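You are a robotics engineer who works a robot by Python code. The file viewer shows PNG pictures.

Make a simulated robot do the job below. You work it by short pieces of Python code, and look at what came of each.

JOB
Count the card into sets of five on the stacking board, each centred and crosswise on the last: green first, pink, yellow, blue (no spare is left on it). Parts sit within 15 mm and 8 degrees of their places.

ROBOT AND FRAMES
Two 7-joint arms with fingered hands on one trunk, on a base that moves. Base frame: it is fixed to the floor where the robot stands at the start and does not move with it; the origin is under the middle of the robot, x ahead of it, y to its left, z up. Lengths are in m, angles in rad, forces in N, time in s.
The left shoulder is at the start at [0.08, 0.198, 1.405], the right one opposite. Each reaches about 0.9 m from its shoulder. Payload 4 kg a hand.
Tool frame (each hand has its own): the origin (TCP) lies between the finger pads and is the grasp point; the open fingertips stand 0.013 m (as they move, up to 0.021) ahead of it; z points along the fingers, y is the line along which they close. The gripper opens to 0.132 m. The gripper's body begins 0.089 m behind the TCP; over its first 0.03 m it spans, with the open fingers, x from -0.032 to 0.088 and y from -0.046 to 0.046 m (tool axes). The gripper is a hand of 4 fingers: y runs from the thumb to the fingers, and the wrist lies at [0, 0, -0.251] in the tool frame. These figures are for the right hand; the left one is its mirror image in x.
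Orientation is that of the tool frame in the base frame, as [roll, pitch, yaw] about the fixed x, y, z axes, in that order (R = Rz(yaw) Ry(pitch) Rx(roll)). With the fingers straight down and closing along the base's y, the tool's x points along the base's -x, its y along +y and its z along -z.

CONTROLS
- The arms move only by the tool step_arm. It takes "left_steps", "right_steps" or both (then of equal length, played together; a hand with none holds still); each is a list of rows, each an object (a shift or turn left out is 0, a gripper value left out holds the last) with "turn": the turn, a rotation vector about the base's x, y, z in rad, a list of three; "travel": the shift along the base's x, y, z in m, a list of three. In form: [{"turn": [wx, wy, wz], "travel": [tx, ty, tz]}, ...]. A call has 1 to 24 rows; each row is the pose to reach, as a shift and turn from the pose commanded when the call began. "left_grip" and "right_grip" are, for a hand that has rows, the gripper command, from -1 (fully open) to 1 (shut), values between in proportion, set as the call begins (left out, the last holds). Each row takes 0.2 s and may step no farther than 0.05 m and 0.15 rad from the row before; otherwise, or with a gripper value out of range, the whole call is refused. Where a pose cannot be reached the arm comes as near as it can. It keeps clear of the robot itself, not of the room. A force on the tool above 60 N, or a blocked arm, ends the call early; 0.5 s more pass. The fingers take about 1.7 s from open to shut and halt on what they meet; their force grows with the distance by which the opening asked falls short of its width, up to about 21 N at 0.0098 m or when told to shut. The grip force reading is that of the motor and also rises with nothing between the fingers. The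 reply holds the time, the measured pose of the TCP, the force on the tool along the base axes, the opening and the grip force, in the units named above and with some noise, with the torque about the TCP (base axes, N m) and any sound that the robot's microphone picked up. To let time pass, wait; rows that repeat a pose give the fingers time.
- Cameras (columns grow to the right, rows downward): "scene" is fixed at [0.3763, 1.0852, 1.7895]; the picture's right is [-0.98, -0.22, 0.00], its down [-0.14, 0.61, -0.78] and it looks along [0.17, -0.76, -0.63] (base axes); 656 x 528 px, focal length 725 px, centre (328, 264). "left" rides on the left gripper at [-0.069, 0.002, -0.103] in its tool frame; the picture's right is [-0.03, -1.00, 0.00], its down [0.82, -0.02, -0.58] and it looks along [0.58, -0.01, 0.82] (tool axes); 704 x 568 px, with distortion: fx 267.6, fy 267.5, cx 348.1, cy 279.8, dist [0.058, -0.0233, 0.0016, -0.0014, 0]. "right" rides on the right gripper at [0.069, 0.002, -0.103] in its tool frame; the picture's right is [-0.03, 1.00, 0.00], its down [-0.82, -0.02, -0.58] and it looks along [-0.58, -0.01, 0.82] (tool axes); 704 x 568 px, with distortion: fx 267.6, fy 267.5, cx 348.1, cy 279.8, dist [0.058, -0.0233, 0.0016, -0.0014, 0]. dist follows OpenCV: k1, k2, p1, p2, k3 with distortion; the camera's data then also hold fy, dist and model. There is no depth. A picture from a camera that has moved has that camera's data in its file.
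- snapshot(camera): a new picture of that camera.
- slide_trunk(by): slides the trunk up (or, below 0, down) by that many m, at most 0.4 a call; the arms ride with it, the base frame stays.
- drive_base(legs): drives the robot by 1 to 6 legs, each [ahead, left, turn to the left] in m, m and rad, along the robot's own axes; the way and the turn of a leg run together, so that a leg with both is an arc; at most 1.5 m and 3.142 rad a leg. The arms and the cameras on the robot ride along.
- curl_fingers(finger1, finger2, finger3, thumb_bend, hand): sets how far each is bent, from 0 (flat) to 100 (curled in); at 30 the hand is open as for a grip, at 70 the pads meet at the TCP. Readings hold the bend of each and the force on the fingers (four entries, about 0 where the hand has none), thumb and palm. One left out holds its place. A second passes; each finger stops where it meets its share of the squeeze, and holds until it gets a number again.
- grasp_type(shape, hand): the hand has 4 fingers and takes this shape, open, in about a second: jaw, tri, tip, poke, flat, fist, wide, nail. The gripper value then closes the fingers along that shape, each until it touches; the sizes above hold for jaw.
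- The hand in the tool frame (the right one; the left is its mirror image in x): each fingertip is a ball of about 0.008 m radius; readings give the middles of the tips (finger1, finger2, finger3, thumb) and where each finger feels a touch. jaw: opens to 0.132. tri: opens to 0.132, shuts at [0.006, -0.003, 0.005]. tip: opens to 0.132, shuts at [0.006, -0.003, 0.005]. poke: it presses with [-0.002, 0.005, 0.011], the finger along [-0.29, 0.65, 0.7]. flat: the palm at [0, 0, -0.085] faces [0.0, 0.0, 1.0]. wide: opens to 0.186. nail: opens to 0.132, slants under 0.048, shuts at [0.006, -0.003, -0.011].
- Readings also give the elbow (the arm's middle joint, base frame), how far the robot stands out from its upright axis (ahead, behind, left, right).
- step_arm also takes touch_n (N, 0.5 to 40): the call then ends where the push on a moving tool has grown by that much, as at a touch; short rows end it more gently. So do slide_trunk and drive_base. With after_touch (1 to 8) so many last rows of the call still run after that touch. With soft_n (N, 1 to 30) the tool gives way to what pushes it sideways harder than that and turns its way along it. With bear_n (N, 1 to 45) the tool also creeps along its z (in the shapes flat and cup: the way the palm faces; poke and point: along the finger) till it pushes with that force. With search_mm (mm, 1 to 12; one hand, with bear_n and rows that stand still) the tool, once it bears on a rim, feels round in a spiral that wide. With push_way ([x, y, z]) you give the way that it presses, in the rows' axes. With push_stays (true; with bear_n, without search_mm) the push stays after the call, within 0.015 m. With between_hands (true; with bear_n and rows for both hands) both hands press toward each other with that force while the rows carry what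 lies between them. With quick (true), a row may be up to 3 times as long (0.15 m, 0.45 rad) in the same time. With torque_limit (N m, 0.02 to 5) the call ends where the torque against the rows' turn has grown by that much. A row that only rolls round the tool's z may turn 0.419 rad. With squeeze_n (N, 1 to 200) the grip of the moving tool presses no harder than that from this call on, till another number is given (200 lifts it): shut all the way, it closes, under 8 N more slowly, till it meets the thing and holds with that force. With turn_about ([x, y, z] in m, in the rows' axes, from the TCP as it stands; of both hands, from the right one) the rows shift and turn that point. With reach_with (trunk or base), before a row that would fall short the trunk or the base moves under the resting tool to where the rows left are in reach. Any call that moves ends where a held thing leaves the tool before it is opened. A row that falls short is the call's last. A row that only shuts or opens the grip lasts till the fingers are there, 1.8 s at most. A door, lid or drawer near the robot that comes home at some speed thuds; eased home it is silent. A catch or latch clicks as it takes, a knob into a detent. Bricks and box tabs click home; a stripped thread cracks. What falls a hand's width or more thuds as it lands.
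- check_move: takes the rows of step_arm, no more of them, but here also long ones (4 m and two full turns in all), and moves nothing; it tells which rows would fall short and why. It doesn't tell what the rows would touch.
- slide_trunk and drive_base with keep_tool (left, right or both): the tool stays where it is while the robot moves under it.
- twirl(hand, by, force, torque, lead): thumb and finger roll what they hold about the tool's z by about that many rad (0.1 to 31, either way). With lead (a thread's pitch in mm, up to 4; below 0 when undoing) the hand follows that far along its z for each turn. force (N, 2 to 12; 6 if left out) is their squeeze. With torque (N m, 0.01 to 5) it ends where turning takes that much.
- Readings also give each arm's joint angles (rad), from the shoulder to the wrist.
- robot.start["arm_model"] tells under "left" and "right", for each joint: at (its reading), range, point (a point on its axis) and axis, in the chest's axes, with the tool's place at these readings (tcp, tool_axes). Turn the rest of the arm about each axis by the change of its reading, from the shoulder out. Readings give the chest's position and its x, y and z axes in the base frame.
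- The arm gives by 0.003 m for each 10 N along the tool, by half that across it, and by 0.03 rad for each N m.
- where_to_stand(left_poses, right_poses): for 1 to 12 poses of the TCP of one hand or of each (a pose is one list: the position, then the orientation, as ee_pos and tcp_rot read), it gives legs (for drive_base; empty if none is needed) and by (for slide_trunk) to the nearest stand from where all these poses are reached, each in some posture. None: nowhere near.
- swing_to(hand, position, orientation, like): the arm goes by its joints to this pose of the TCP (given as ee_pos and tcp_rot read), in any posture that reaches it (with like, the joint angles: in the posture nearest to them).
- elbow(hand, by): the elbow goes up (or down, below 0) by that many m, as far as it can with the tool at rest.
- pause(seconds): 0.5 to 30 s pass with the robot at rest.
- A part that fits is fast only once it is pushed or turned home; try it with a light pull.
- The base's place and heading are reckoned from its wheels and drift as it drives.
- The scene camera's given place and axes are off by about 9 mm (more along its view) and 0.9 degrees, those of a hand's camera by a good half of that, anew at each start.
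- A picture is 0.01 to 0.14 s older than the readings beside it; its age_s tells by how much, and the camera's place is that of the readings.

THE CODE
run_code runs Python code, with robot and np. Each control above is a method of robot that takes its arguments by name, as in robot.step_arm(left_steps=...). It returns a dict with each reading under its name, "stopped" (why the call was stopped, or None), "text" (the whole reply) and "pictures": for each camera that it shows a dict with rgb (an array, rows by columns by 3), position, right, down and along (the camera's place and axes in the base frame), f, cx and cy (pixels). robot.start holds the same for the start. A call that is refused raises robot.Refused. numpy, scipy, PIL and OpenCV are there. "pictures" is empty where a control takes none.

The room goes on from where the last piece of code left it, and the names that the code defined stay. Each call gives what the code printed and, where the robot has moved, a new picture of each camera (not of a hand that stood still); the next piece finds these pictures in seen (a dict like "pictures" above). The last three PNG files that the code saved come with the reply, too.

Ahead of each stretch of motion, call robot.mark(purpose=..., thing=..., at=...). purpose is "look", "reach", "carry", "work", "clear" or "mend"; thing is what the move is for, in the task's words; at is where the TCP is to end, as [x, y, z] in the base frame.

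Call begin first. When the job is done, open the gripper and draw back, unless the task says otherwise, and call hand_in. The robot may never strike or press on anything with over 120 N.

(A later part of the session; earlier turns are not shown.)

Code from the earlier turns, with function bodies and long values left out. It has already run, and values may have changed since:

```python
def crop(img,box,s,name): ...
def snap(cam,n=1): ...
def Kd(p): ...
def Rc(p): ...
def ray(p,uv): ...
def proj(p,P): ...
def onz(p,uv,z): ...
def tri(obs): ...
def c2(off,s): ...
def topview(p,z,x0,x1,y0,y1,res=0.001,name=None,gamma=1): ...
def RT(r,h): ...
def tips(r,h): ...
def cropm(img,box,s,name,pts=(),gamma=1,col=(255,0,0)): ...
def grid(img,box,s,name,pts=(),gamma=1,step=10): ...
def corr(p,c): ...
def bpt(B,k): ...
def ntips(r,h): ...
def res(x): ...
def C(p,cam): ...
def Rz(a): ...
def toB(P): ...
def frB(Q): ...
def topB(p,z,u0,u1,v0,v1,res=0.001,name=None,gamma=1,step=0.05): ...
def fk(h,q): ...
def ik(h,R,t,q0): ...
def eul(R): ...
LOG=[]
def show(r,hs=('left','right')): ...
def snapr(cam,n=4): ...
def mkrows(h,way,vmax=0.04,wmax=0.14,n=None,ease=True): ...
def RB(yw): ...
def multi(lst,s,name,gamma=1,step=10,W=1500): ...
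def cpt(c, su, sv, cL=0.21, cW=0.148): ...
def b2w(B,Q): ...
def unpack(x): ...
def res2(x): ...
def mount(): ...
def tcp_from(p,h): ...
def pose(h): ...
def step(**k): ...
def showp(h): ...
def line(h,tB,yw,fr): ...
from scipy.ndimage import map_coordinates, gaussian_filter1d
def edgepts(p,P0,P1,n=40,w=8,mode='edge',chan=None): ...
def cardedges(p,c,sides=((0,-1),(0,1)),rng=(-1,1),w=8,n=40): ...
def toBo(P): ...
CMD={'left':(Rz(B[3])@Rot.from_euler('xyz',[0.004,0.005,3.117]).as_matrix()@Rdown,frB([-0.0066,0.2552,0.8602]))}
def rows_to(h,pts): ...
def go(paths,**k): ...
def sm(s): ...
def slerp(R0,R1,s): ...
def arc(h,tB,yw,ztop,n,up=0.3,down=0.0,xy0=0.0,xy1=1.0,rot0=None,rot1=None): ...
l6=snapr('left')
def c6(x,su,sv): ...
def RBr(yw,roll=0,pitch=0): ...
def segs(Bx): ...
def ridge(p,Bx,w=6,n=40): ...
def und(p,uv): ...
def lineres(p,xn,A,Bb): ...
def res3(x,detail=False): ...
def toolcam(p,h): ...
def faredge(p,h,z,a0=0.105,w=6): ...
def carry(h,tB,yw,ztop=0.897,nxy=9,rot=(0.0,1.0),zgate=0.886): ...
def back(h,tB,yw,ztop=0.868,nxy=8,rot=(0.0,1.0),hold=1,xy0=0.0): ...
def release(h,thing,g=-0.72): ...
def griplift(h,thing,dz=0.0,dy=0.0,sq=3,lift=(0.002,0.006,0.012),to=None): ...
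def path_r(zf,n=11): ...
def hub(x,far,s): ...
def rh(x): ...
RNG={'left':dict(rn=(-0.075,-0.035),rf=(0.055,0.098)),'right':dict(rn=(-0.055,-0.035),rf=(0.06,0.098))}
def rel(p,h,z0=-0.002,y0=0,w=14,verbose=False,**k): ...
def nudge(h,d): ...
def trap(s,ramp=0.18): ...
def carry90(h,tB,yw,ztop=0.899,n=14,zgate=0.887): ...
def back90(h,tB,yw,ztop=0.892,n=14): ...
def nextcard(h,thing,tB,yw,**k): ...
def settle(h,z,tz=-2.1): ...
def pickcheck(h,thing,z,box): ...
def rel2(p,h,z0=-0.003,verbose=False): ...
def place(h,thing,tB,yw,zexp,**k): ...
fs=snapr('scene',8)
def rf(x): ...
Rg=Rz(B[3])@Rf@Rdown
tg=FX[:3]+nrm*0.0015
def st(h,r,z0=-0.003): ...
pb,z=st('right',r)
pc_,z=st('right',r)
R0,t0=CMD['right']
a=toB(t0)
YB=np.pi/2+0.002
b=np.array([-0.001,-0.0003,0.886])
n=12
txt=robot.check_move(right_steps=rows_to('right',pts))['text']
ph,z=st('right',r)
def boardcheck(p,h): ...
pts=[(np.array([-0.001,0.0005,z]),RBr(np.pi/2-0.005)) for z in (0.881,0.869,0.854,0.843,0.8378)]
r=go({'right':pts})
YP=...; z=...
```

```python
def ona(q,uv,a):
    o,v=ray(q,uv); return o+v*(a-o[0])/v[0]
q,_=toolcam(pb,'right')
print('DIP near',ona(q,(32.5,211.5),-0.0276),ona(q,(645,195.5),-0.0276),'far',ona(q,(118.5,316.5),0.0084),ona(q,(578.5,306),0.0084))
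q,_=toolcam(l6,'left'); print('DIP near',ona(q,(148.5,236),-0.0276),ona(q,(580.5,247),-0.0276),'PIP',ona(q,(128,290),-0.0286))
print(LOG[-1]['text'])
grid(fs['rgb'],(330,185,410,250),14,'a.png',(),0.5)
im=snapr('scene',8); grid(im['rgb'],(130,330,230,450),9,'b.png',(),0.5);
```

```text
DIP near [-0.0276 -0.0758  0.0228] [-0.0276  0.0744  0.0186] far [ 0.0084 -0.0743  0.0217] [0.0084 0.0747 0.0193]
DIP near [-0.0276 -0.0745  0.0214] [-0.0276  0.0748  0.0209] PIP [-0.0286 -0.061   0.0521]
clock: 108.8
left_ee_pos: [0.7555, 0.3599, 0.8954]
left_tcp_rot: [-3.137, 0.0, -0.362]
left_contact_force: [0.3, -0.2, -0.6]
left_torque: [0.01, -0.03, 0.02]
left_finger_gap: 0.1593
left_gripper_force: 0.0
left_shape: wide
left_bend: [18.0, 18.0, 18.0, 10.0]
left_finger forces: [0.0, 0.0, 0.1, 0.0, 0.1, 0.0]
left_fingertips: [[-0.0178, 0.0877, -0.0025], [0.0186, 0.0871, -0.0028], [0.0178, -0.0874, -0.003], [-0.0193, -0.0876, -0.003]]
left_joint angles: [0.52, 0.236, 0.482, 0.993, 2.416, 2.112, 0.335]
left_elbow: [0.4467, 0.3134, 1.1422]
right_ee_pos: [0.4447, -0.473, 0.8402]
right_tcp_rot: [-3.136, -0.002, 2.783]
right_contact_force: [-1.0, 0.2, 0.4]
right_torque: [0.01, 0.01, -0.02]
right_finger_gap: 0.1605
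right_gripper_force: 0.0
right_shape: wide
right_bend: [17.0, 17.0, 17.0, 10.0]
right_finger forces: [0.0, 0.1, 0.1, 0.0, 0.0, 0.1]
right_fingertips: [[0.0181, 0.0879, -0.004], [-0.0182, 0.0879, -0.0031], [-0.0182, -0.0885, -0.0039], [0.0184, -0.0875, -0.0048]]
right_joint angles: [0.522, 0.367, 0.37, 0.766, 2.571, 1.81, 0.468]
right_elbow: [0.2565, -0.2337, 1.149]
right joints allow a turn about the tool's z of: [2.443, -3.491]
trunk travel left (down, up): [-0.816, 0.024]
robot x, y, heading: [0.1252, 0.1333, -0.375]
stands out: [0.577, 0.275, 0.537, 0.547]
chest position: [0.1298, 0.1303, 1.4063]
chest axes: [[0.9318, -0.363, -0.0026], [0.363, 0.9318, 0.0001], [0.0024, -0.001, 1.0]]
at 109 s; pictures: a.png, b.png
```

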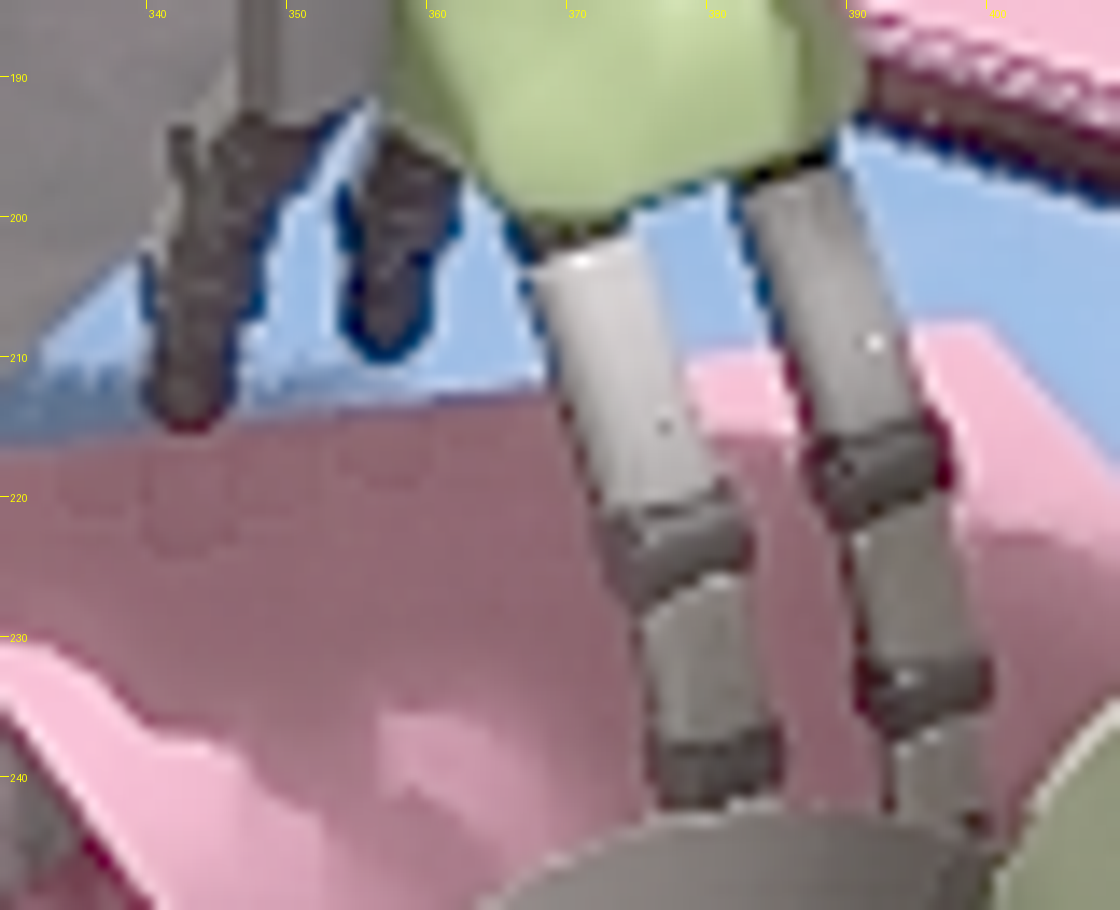

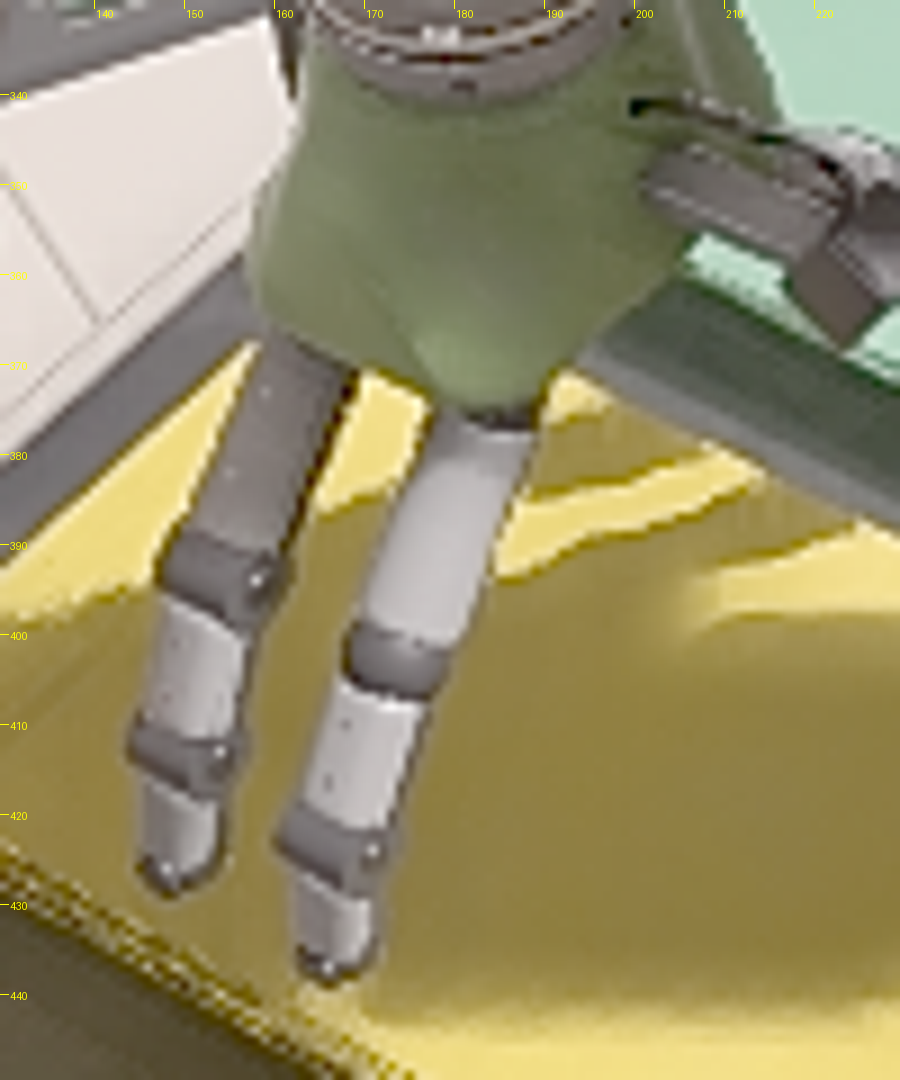

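```python
def settle(h,z,tz=0.5,du=0.0):
    if abs(z['z']-tz)>1.0 or abs(z['y'])>1.8 or abs(du)>0.003:
        nudge(h,[du,z['y']/1000*0.8,(z['z']-tz)/1000*0.9]); z=rel2(snapr(h,3),h,tz/1000); print('settled',z)
    return z
def griplift(h,thing,lift=(0.002,0.006,0.012),to=None):
    R0,t0=CMD[h]; a=toB(t0)
    r=go({h:[(a,R0)]},**{h+'_grip':-0.4},squeeze_n=3); p0,z=st(h,r,0.0); print('F',r[h+'_contact_force'])
    if np.array(r[h+'_finger forces'])[[0,1,2,4]].min()<0.3: print('weak contact'); return p0,None
    robot.mark(purpose='carry',thing=thing,at=[float(x) for x in frB(to if to is not None else [0,0,0.84])])
    r=go({h:[(a+[0,0,z],R0) for z in lift]}); p1,z=st(h,r,-0.0005); print(faredge(p1,h,z['z']/1000)); return p0,p1
def pickcheck(h,thing,z,box,du=0.0,tz=0.5):
    z=settle(h,z,tz,du); sA=snapr('scene',5)
    p0,p1=griplift(h,thing); sB=snapr('scene',5)
    s=max(3,800//(box[2]-box[0])); multi([(sA['rgb'],box),(sB['rgb'],box)],s,'a.png',0.7,W=1700)
    b=(200,380,510,440) if h=='right' else (200,370,510,430)
    multi([(p0['rgb'],b)]+([(p1['rgb'],b)] if p1 else []),5,'b.png',1.3); return p0,p1
p0,p1=pickcheck('right','pink card',z,(355,140,490,215),du=0.002)
```

```text
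settled {'y': 0.2, 'z': -0.8, 'yaw': -0.0014, 'znear': -1.1, 'zfar': -0.2}
t 110.4 gap 0.1467 gf 2.7 ff [1.6 2.7 1.8 2.3] tips y,z 81.1 1.2 {'y': 0.0, 'z': -0.8, 'yaw': -0.0042, 'znear': -1.0, 'zfar': -0.4} None
F [-0.3, -0.3, 1.7]
t 111.5 gap 0.1466 gf 3.7 ff [1.2 2.3 1.6 2. ] tips y,z 81.1 1.2 {'y': -2.7, 'z': 1.5, 'yaw': -0.0104, 'znear': 1.6, 'zfar': 1.3} None
[98.9, 99.0]
at 111 s; pictures: scene, right, a.png, b.png
```

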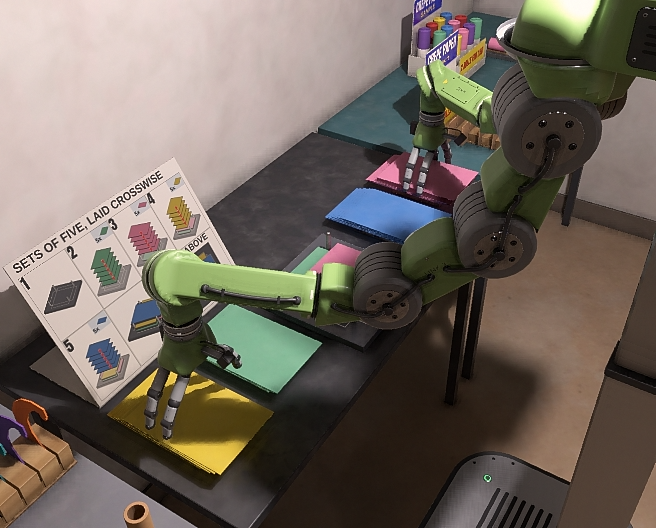

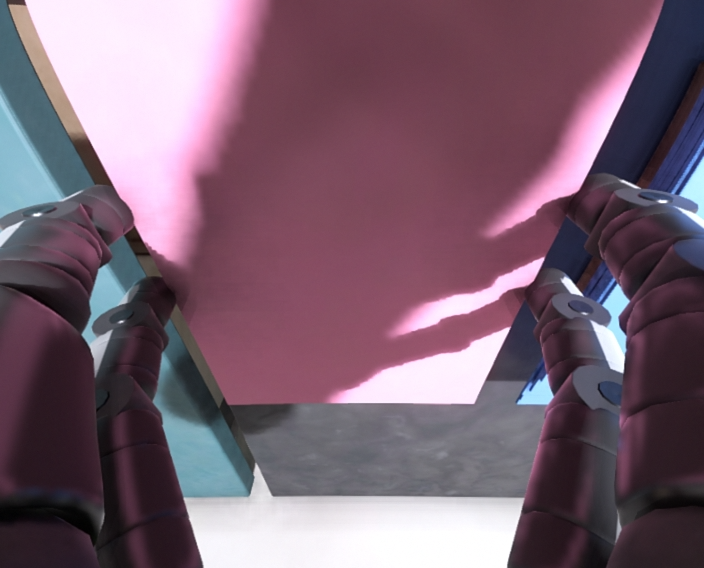

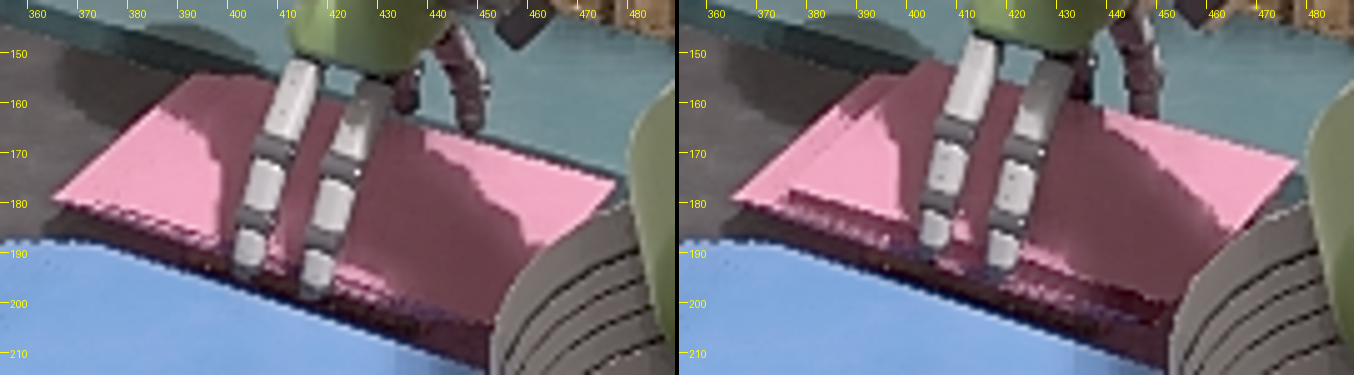

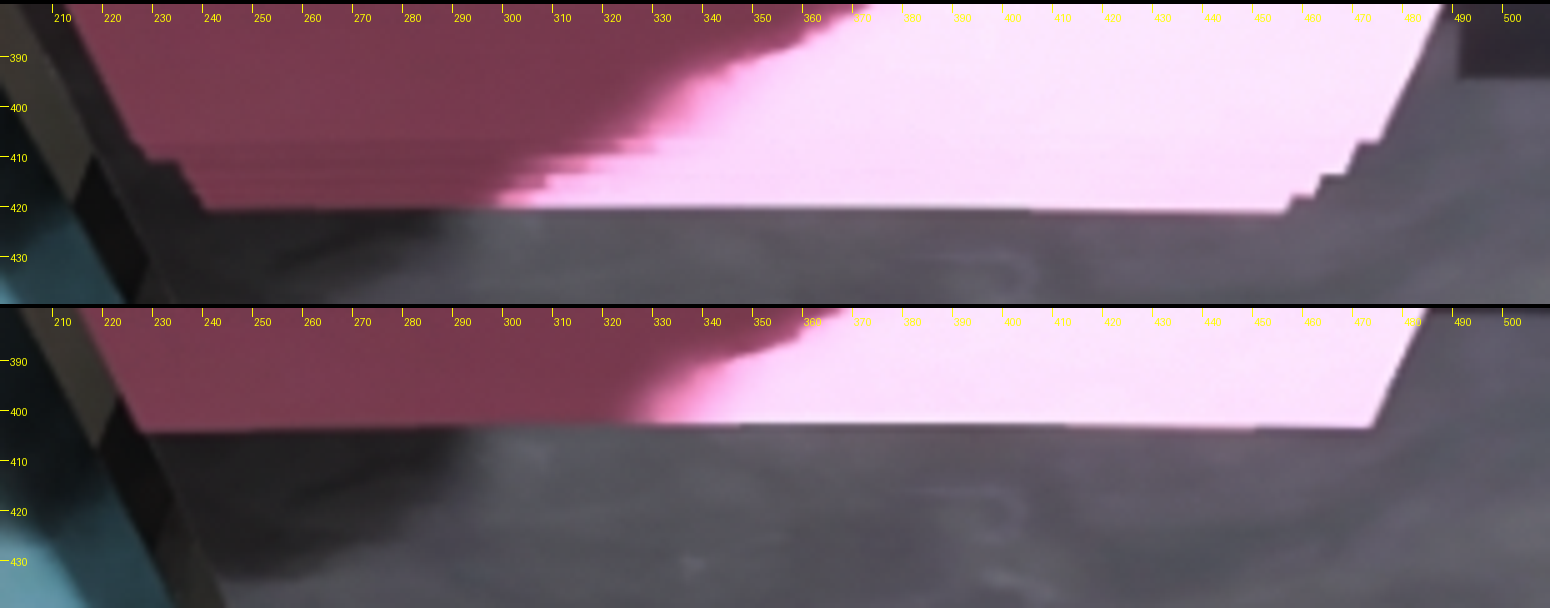

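```python
COLF={'pink':lambda R,G,Bb:(np.minimum(R,Bb)-G)/(R+G+Bb+20)>0.028,'yellow':lambda R,G,Bb:(np.minimum(R,G)-Bb)/(R+G+Bb+20)>0.13,'blue':lambda R,G,Bb:((Bb-R)/(R+G+Bb+20)>0.11)&(G>R+14),'green':lambda R,G,Bb:(G-R)/(R+G+Bb+20)>0.06}
COL=['pink']
def relc(p,h,z0=-0.002,y0=0.0,w=16,verbose=False):
    q,F=toolcam(p,h); im=q['rgb'].astype(float); H,Wd=im.shape[:2]; k=np.arange(-w,w+.01,0.25); Y={}; rn,rf=RNG[h]['rn'],RNG[h]['rf']
    for sv in (-1,1):
        for j,(a0,a1) in enumerate((rn,rf)):
            ys=[]
            for a in np.linspace(a0,a1,10):
                P=np.array([a,y0+sv*.074,z0]); uv,u2,u3=proj(q,np.array([P,P+[1e-4,0,0],P+[0,sv*1e-4,0]])); t=(u2-uv)/np.linalg.norm(u2-uv); nn=np.array([-t[1],t[0]]); nn*=np.sign(nn@(u3-uv))
                pts=uv+k[:,None]*nn
                if pts.min()<2 or pts[:,0].max()>Wd-3: continue
                prof=np.array([np.mean([map_coordinates(im[...,c],[pts[:,1]+o*t[1],pts[:,0]+o*t[0]],order=1) for o in (-1.5,-.5,.5,1.5)],0) for c in range(3)])
                m=COLF[COL[0]](*prof); gr=np.linalg.norm(gaussian_filter1d(prof,2.5,axis=1,order=1,mode='nearest'),axis=0)
                if not m[0] or m.all(): i=int(np.argmax(gr))
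                else:
                    b=int(np.argmin(m)); lo,hi=max(1,b-16),min(len(k)-1,b+6); i=lo+int(np.argmax(gr[lo:hi]))
                ys.append(onz(q,uv+k[i]*nn,z0)[1])
            Y[sv,j]=np.array(ys)
    if verbose: print({a:np.round(b*1000,1).tolist() for a,b in Y.items()})
    cam=q['position']; est=[]
    for j in range(2):
        ys=[np.median(Y[s,j]) for s in (-1,1)]; kk=0.148/(ys[1]-ys[0]); est.append([np.mean((rn,rf)[j]),cam[1]+(np.mean(ys)-cam[1])*kk,cam[2]+(z0-cam[2])*kk])
    est=np.array(est); d=est[1]-est[0]; mid=est[0]-d*est[0,0]/d[0]
    return dict(y=round(float(mid[1])*1000,1),z=round(float(mid[2])*1000,1),yaw=round(float(d[1]/d[0]),4),znear=round(float(est[0,2])*1000,1),zfar=round(float(est[1,2])*1000,1))
def rel2(p,h,z0=-0.002,verbose=False):
    z=relc(p,h,z0); return relc(p,h,z['z']/1000,z['y']/1000,12,verbose)
print(rel2(p0,'right'),rel2(p1,'right',verbose=True))
z=rel2(p1,'right'); q,_=toolcam(p1,'right'); print([onz(q,uv,z['zfar']/1000) for uv in ((227.5,404.3),(473.8,403.3))])
```

```text
{(-1, 0): [-71.0, -70.7, -73.9, -73.8, -73.9, -73.9, -73.9, -73.9, -73.9, -73.9], (-1, 1): [-73.8, -73.8, -73.8, -73.8, -73.7, -73.8, -73.8, -73.8, -73.6, -73.8], (1, 0): [74.4, 74.4, 74.3, 74.5, 74.9, 75.2, 75.9, 75.8, 75.7, 75.6], (1, 1): [73.0, 73.0, 73.1, 72.9, 72.9, 72.7, 72.7, 72.7, 72.5, 67.6]}
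{'y': -0.0, 'z': -0.8, 'yaw': -0.004, 'znear': -1.1, 'zfar': -0.4} {'y': 0.2, 'z': -1.3, 'yaw': -0.0089, 'znear': -0.8, 'zfar': -2.2}
[array([ 0.1036, -0.0744, -0.0022]), array([ 0.1047,  0.0733, -0.0022])]
at 111 s; pictures: none, as the robot has not moved
```

```python
COLF['pink']=lambda R,G,Bb:((np.minimum(R,Bb)-G)/(R+G+Bb+20)>0.028)|((R>215)&(Bb>205))
COLF['yellow']=lambda R,G,Bb:((np.minimum(R,G)-Bb)/(R+G+Bb+20)>0.13)|((R>235)&(G>235)&(Bb<225))
z=rel2(p1,'right',verbose=True); print(z)
def place(h,thing,tB,yw,sq=6,**k):
    p=carry90(h,tB,yw,**k) if h=='right' else carry(h,tB,yw,**k)
    txt=robot.check_move(**{h+'_steps':rows_to(h,p)})['text']; assert 'every row' in txt,txt
    r=go({h:p},squeeze_n=sq,**{h+'_grip':-0.4}); pp,z=st(h,r); print('F',r[h+'_contact_force']); showp(h)
    ok=r['stopped'] is None and np.array(r[h+'_finger forces'])[[0,1,2,4]].min()>0.3 and abs(z['znear']-z['zfar'])<5
    if ok: release(h,thing); pp=snapr(h,3); print('lies',rel2(pp,h,-0.006))
    else: print('NOT released')
    return ok,pp
def nextcard(h,thing,tB,yw,**k):
    robot.mark(purpose='reach',thing=thing,at=[float(a) for a in frB(tB)])
    p=back90(h,tB,yw,**k) if h=='right' else back(h,tB,yw,hold=0,**k)
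    txt=robot.check_move(**{h+'_steps':rows_to(h,p)})['text']; assert 'every row' in txt,txt
    r=go({h:p}); print(r['stopped']); showp(h)
    p=snapr(h,3); z=rel2(p,h,0.0,True); print(z); grid(p['rgb'],(200,380,510,440) if h=='right' else (200,370,510,430),5,'b.png',(),1.3); return p,z
print(toB(CMD['right'][1]))
YB=np.pi/2-0.001
ok,pp=place('right','pink card',[0.0003,0.0005,0.8378],YB,n=18)
if ok:
    grid(pp['rgb'],(0,0,704,568),1,'a.png',(),0.8,50)
    pg,z=nextcard('right','pink card',[0.0248,-0.4425,0.8352],YP)
```

```text
{(-1, 0): [-73.6, -73.6, -73.7, -73.6, -73.6, -73.6, -73.6, -73.7, -73.7, -73.6], (-1, 1): [-73.5, -73.6, -73.6, -73.5, -73.5, -73.5, -73.4, -73.4, -73.4, -73.6], (1, 0): [74.2, 74.2, 74.1, 74.2, 74.6, 75.2, 75.6, 75.4, 75.5, 75.3], (1, 1): [75.2, 75.8, 76.6, 78.7, 78.8, 72.5, 72.5, 72.4, 72.3, 72.4]}
{'y': 0.5, 'z': -1.1, 'yaw': -0.0036, 'znear': -0.8, 'zfar': -1.5}
[ 0.0175 -0.4418  0.8491]
t 117.1 gap 0.1461 gf 6.1 ff [4.  4.6 3.1 5.5] tips y,z 79.9 1.4 {'y': 0.3, 'z': -2.8, 'yaw': -0.0068, 'znear': -2.4, 'zfar': -3.4} None
F [0.8, 0.0, 0.4]
right true TCP in B [-0.0006 -0.0017  0.8378] rpy [-0.0026 -0.0015  1.5687]
lies {'y': 0.4, 'z': -5.9, 'yaw': -0.0077, 'znear': -6.0, 'zfar': -5.9}
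None
right true TCP in B [ 0.0257 -0.4448  0.8352] rpy [-0.0056  0.001  -0.0049]
{(-1, 0): [-72.1, -72.2, -72.8, -72.6, -72.7, -72.4, -72.3, -72.3, -72.3, -72.3], (-1, 1): [-73.4, -73.5, -73.6, -73.6, -73.6, -73.8, -73.8, -73.8, -73.8, -73.9], (1, 0): [75.2, 75.4, 75.3, 75.3, 75.2, 75.3, 75.3, 75.3, 75.3, 75.3], (1, 1): [79.2, 79.1, 78.5, 78.4, 74.8, 74.8, 74.8, 74.6, 74.6, 74.6]}
{'y': 1.1, 'z': -0.9, 'yaw': -0.0074, 'znear': -1.1, 'zfar': -0.6}
at 123 s; pictures: scene, right, a.png, b.png
```

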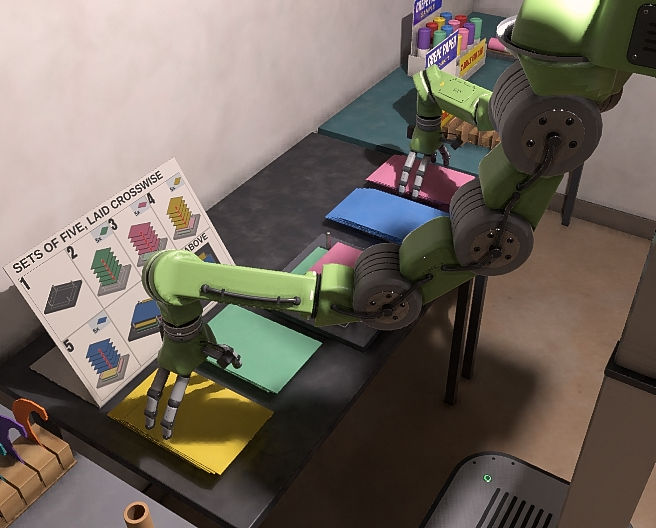

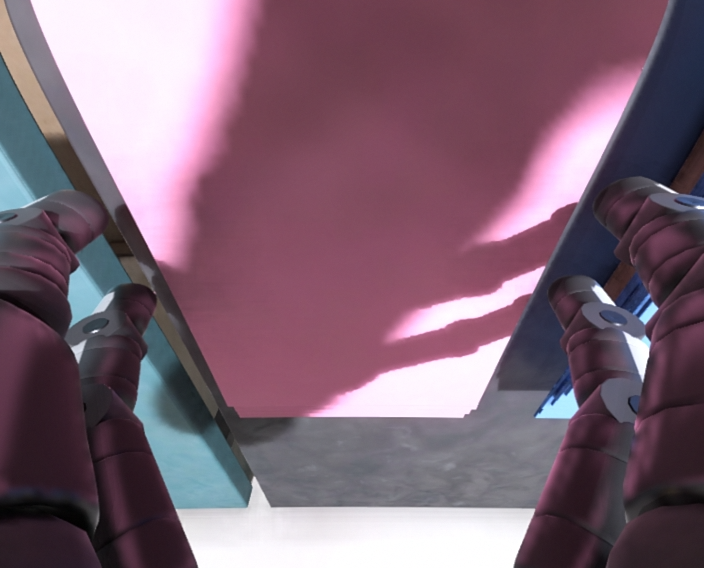

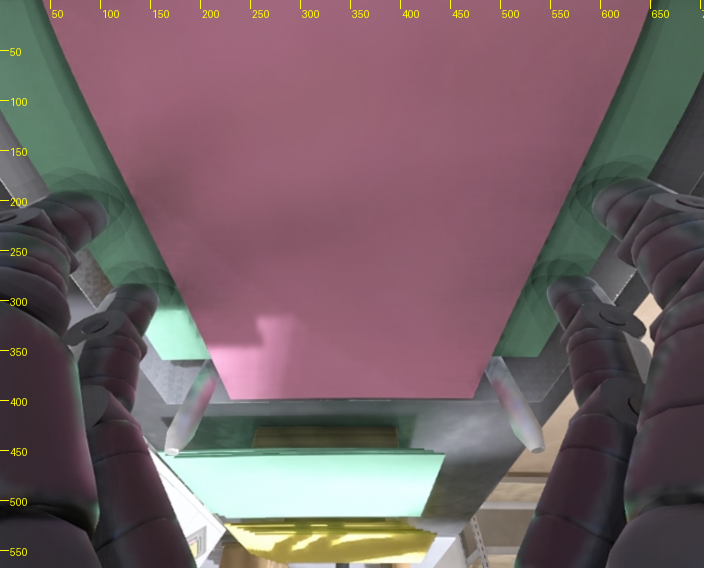

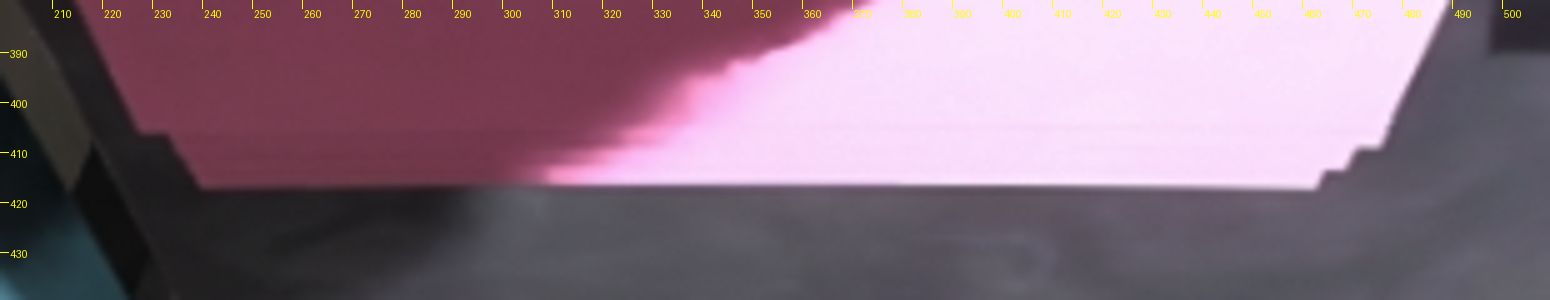

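```python
import inspect
def relc(p,h,z0=-0.002,y0=0.0,w=16,verbose=False):
    q,F=toolcam(p,h); im=q['rgb'].astype(float); H,Wd=im.shape[:2]; k=np.arange(-w,w+.01,0.25); Y={}; rn,rf=RNG[h]['rn'],RNG[h]['rf']
    for sv in (-1,1):
        for j,(a0,a1) in enumerate((rn,rf)):
            ys=[]
            for a in np.linspace(a0,a1,10):
                P=np.array([a,y0+sv*.074,z0]); uv,u2,u3=proj(q,np.array([P,P+[1e-4,0,0],P+[0,sv*1e-4,0]])); t=(u2-uv)/np.linalg.norm(u2-uv); nn=np.array([-t[1],t[0]]); nn*=np.sign(nn@(u3-uv))
                pts=uv+k[:,None]*nn
                if pts.min()<2 or pts[:,0].max()>Wd-3: continue
                prof=np.array([np.mean([map_coordinates(im[...,c],[pts[:,1]+o*t[1],pts[:,0]+o*t[0]],order=1) for o in (-1.5,-.5,.5,1.5)],0) for c in range(3)])
                m=COLF[COL[0]](*prof); gr=np.linalg.norm(gaussian_filter1d(prof,2.5,axis=1,order=1,mode='nearest'),axis=0)
                hi=len(k)-1 if not m.any() else min(len(k)-1,int(np.nonzero(m)[0].max())+8)
                i=1+int(np.argmax(gr[1:hi])); ys.append(onz(q,uv+k[i]*nn,z0)[1])
            Y[sv,j]=np.array(ys)
    if verbose: print({a:np.round(b*1000,1).tolist() for a,b in Y.items()})
    cam=q['position']; est=[]
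    for j in range(2):
        ys=[np.median(Y[s,j]) for s in (-1,1)]; kk=0.148/(ys[1]-ys[0]); est.append([np.mean((rn,rf)[j]),cam[1]+(np.mean(ys)-cam[1])*kk,cam[2]+(z0-cam[2])*kk])
    est=np.array(est); d=est[1]-est[0]; mid=est[0]-d*est[0,0]/d[0]
    return dict(y=round(float(mid[1])*1000,1),z=round(float(mid[2])*1000,1),yaw=round(float(d[1]/d[0]),4),znear=round(float(est[0,2])*1000,1),zfar=round(float(est[1,2])*1000,1))
print(rel2(p1,'right',verbose=True)); z=rel2(pg,'right',verbose=True); print(z)
def settle(h,z,tz=0.0,du=0.0):
    if not(-1.6<z['z']<1.2) or abs(z['y'])>2.0 or abs(du)>0.003:
        nudge(h,[du,z['y']/1000*0.8,(z['z']-tz)/1000*0.9]); z=rel2(snapr(h,3),h,tz/1000); print('settled',z)
    return z
p0,p1=pickcheck('right','pink card',z,(355,140,490,215),tz=0)
```

```text
{(-1, 0): [-74.1, -74.1, -74.1, -74.0, -74.1, -74.0, -74.1, -74.1, -74.1, -74.1], (-1, 1): [-74.0, -74.0, -74.0, -74.0, -73.9, -73.8, -74.0, -74.0, -73.8, -74.0], (1, 0): [74.6, 74.6, 74.5, 74.5, 74.5, 74.5, 74.4, 74.5, 74.4, 74.3], (1, 1): [73.2, 73.2, 73.2, 73.2, 73.0, 73.0, 72.8, 72.8, 72.8, 72.8]}
{'y': -0.1, 'z': -1.6, 'yaw': -0.0059, 'znear': -1.3, 'zfar': -2.2}
{(-1, 0): [-72.2, -72.2, -72.3, -72.3, -72.3, -72.3, -72.4, -72.4, -72.4, -72.5], (-1, 1): [-73.5, -73.6, -73.7, -73.7, -73.8, -73.8, -73.9, -73.9, -74.1, -74.1], (1, 0): [75.3, 75.5, 75.4, 75.3, 75.3, 75.4, 75.4, 75.4, 75.4, 75.4], (1, 1): [74.9, 74.9, 74.9, 74.9, 74.9, 74.9, 74.8, 74.7, 74.7, 74.7]}
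{'y': 1.2, 'z': -1.0, 'yaw': -0.008, 'znear': -1.2, 'zfar': -0.6}
t 124.1 gap 0.1459 gf 2.8 ff [3.4 1.  2.5 1.4] tips y,z 81.1 1.4 {'y': 0.5, 'z': -1.4, 'yaw': -0.0053, 'znear': -1.6, 'zfar': -1.0} None
F [0.4, 0.6, 1.2]
t 125.1 gap 0.1452 gf 3.1 ff [3.4 1.2 2.8 1.8] tips y,z 80.4 1.6 {'y': 1.0, 'z': -2.7, 'yaw': -0.0012, 'znear': -3.0, 'zfar': -2.1} None
[105.2, 105.9]
at 125 s; pictures: scene, right, a.png, b.png
```

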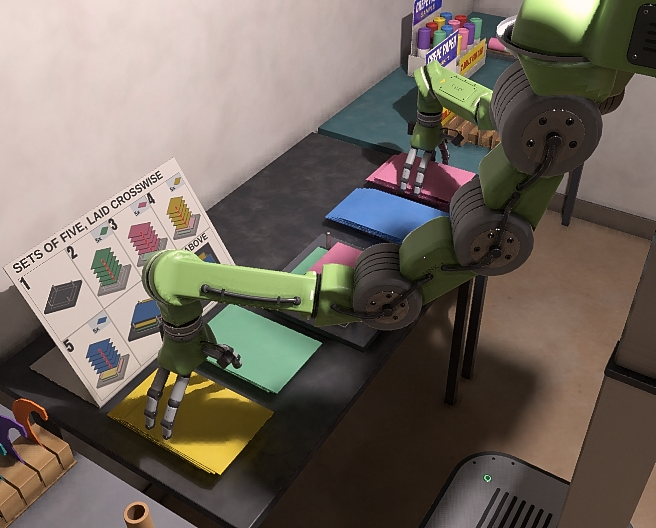

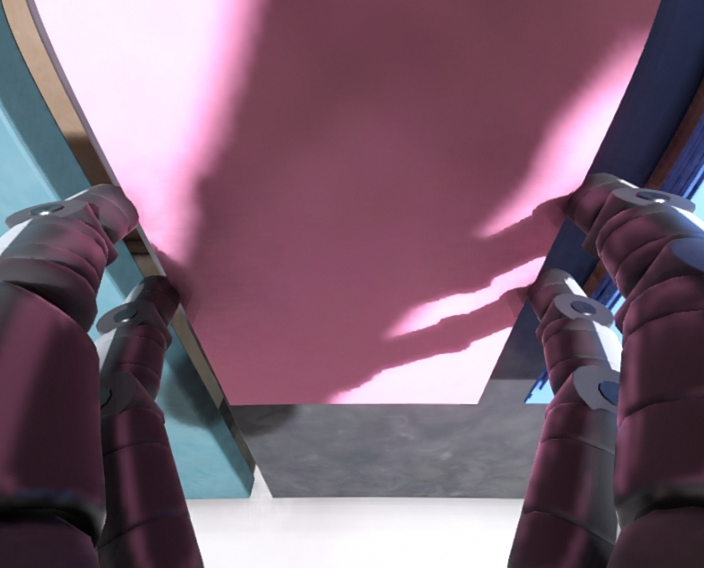

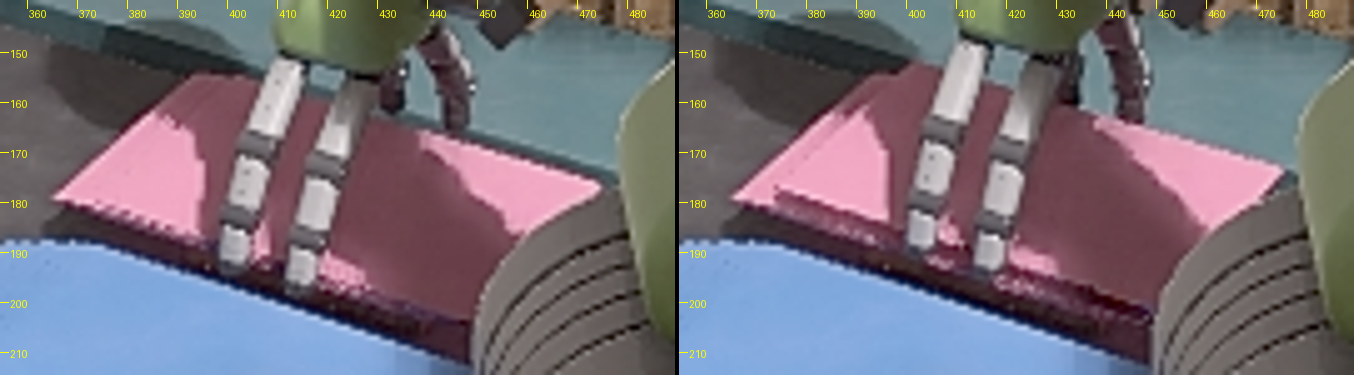

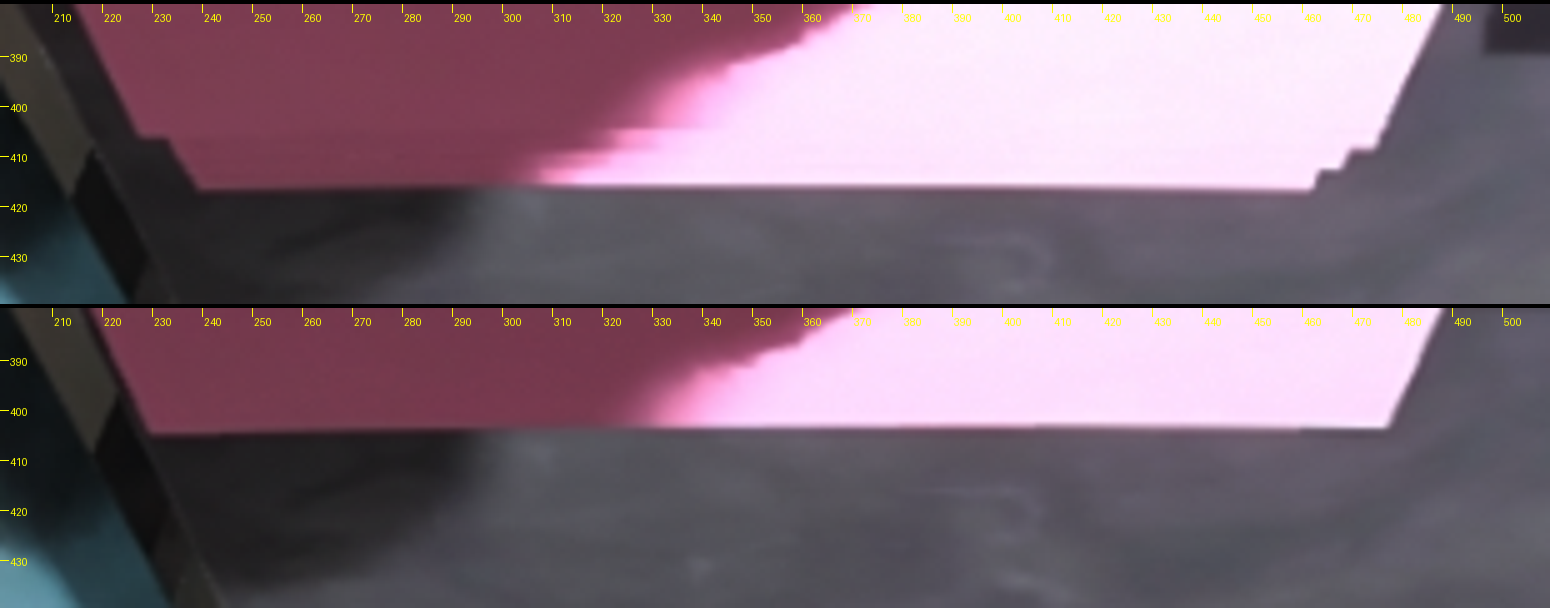

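```python
ok,pp=place('right','pink card',[0.0012,0.0005,0.8386],np.pi/2+0.001,n=18)
if ok:
    grid(pp['rgb'],(0,0,704,568),1,'a.png',(),0.8,50)
    pg,z=nextcard('right','pink card',[0.0328,-0.4415,0.8324],YP-0.003)
```

```text
t 130.5 gap 0.144 gf 5.7 ff [5.8 2.7 4.1 4.8] tips y,z 79.8 2.2 {'y': 1.3, 'z': -3.8, 'yaw': 0.0003, 'znear': -4.2, 'zfar': -3.0} None
F [-0.2, -0.5, 0.6]
right true TCP in B [ 0.0001 -0.0005  0.8405] rpy [-0.0029 -0.0022  1.5685]
lies {'y': 1.4, 'z': -4.5, 'yaw': -0.0009, 'znear': -4.6, 'zfar': -4.4}
None
right true TCP in B [ 0.0324 -0.4433  0.8324] rpy [-0.006   0.0015 -0.0022]
{(-1, 0): [-73.4, -73.4, -73.3, -73.3, -73.4, -73.4, -73.4, -73.4, -73.4, -73.4], (-1, 1): [-73.1, -72.9, -73.1, -72.9, -72.9, -72.9, -72.9, -72.9, -72.9, -72.9], (1, 0): [74.0, 74.1, 74.2, 74.1, 74.2, 74.2, 74.3, 74.2, 74.3, 74.3], (1, 1): [75.5, 75.5, 75.5, 75.5, 75.7, 75.7, 75.7, 75.7, 75.7, 75.9]}
{'y': 0.8, 'z': 0.3, 'yaw': 0.0078, 'znear': 0.0, 'zfar': 0.6}
at 136 s; pictures: scene, right, a.png, b.png
```

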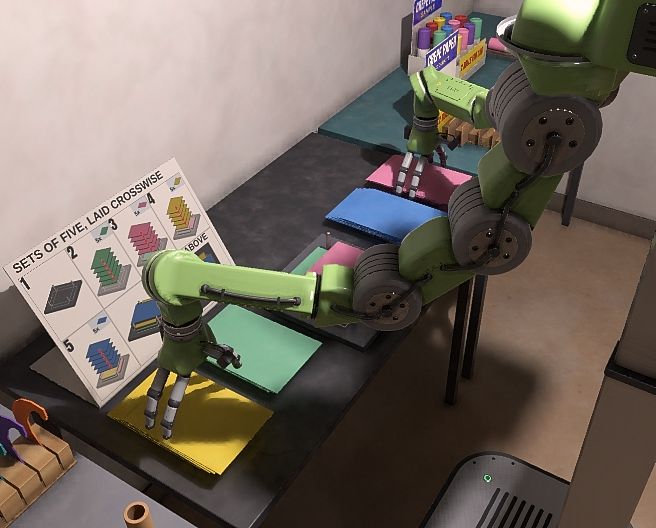

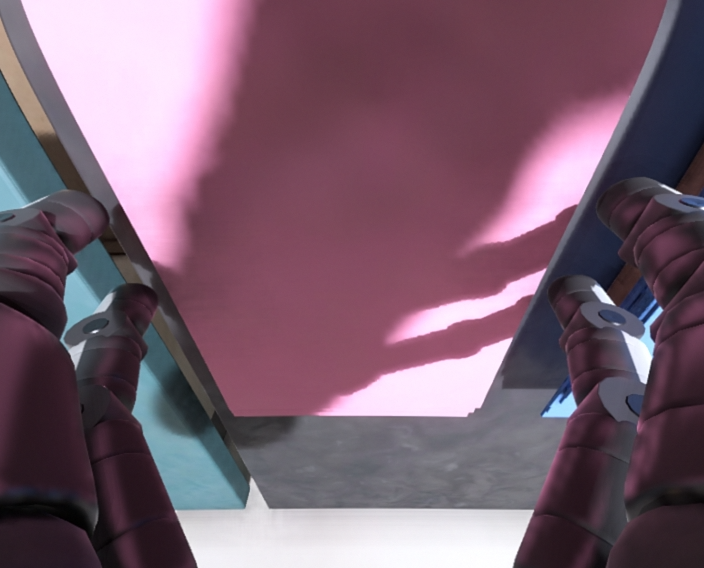

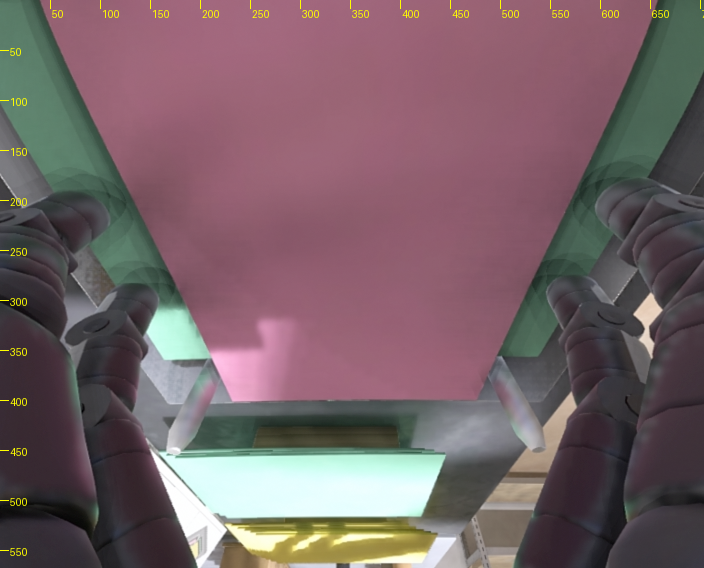

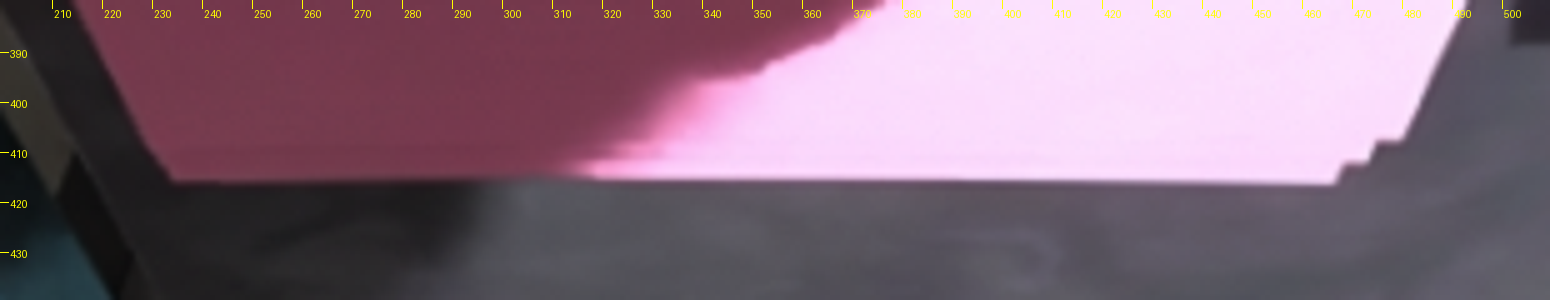

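```python
p0,p1=pickcheck('right','pink card',z,(355,140,490,215),tz=0)
```

```text
t 137.4 gap 0.1481 gf 2.3 ff [1.3 2.  2.2 1.4] tips y,z 80.9 0.9 {'y': 0.4, 'z': 0.2, 'yaw': 0.0054, 'znear': 0.0, 'zfar': 0.6} None
F [0.0, 0.0, 0.7]
t 138.4 gap 0.1481 gf 2.9 ff [1.1 2.  1.6 1.3] tips y,z 80.9 0.9 {'y': 0.5, 'z': -0.3, 'yaw': 0.0054, 'znear': 0.1, 'zfar': -1.0} None
[103.0, 102.9]
at 138 s; pictures: scene, right, a.png, b.png
```

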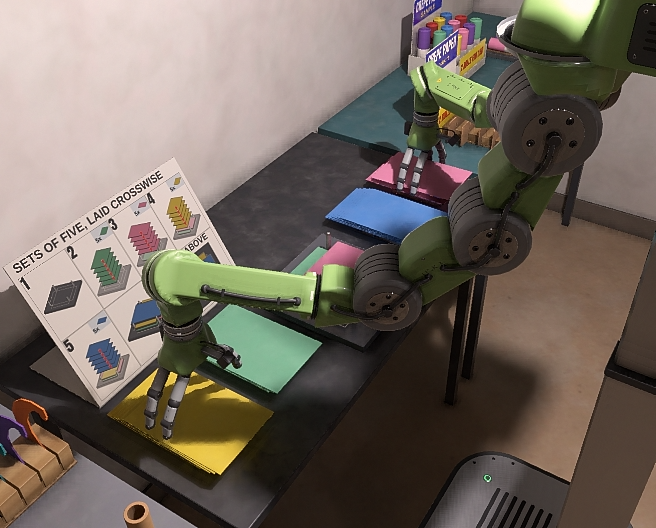

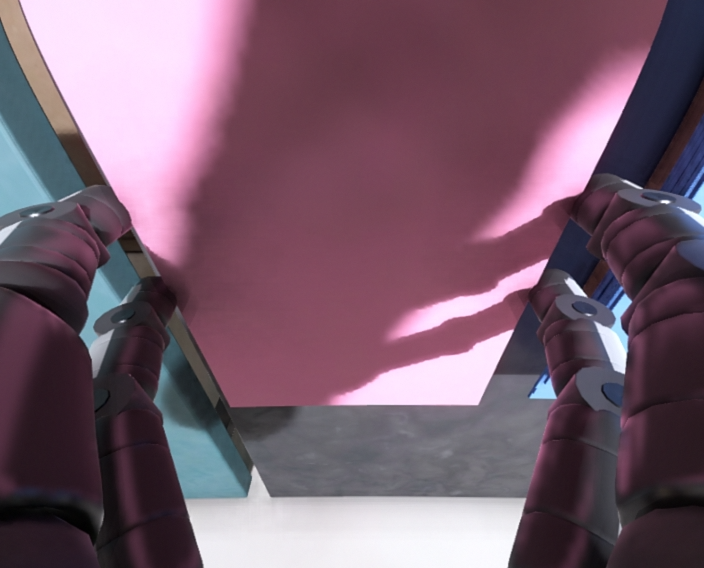

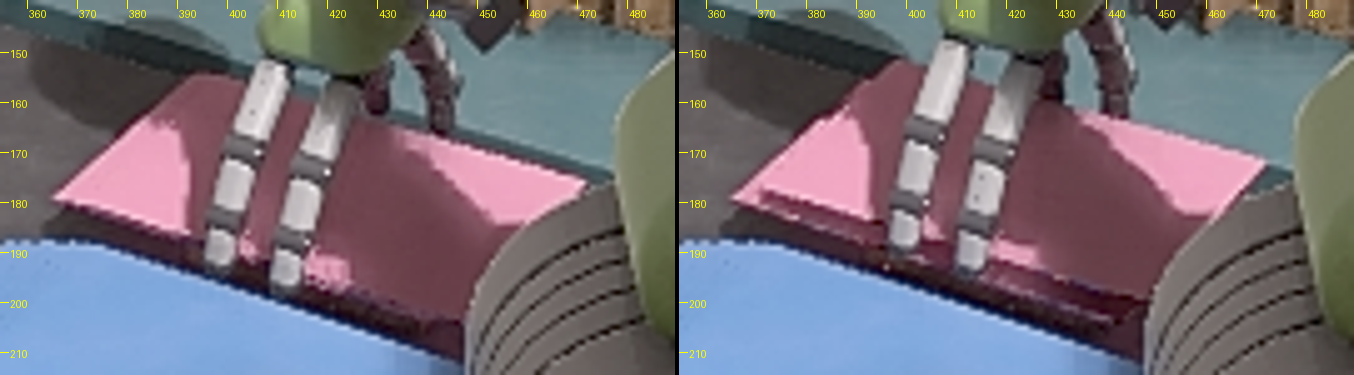

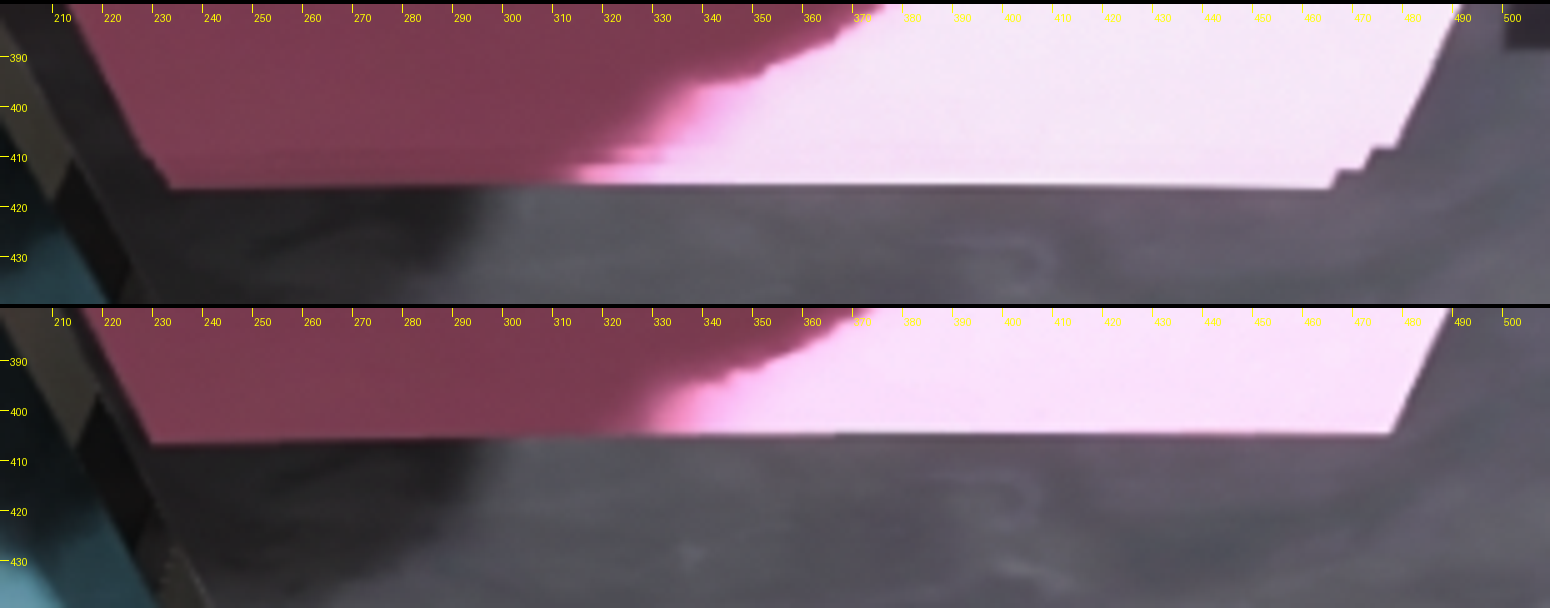

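```python
ok,pp=place('right','pink card',[0.0008,0.002,0.8392],np.pi/2-0.004,n=18)
if ok:
    grid(pp['rgb'],(0,0,704,568),1,'a.png',(),0.8,50)
    COL[0]='yellow'; ly=snapr('left',4); z=relc(ly,'left',-0.057,0.001,10,True); print(z)
    q,_=toolcam(ly,'left'); print(onz(q,(357,336.5),-0.057),toB(CMD['left'][1]))
```

```text
t 143.9 gap 0.147 gf 5.5 ff [3.6 4.3 3.9 3.9] tips y,z 80.0 0.8 {'y': 0.5, 'z': -1.4, 'yaw': 0.0046, 'znear': -1.1, 'zfar': -2.1} None
F [-0.8, 0.5, 0.7]
right true TCP in B [-0.0003 -0.0002  0.8397] rpy [-0.0054  0.0011  1.5674]
lies {'y': 0.5, 'z': -3.4, 'yaw': 0.0048, 'znear': -3.6, 'zfar': -3.1}
{(-1, 0): [-74.4, -74.3, -74.4, -74.3, -74.3, -74.2, -74.2, -74.2, -74.3, -74.3], (-1, 1): [-73.6, -74.2, -73.8, -73.8, -73.8, -73.8, -73.8, -73.8, -73.8, -73.9], (1, 0): [75.3, 75.1, 75.1, 75.0, 74.9, 74.9, 74.7, 74.7, 74.6, 74.6], (1, 1): [74.0, 73.8, 73.8, 73.8, 73.7, 73.9, 73.9, 73.9, 73.9, 73.9]}
{'y': 0.2, 'z': -56.4, 'yaw': -0.0014, 'znear': -55.8, 'zfar': -57.3}
[ 0.1059  0.0051 -0.057 ] [0.01   0.4437 0.895 ]
at 145 s; pictures: scene, right, a.png
```

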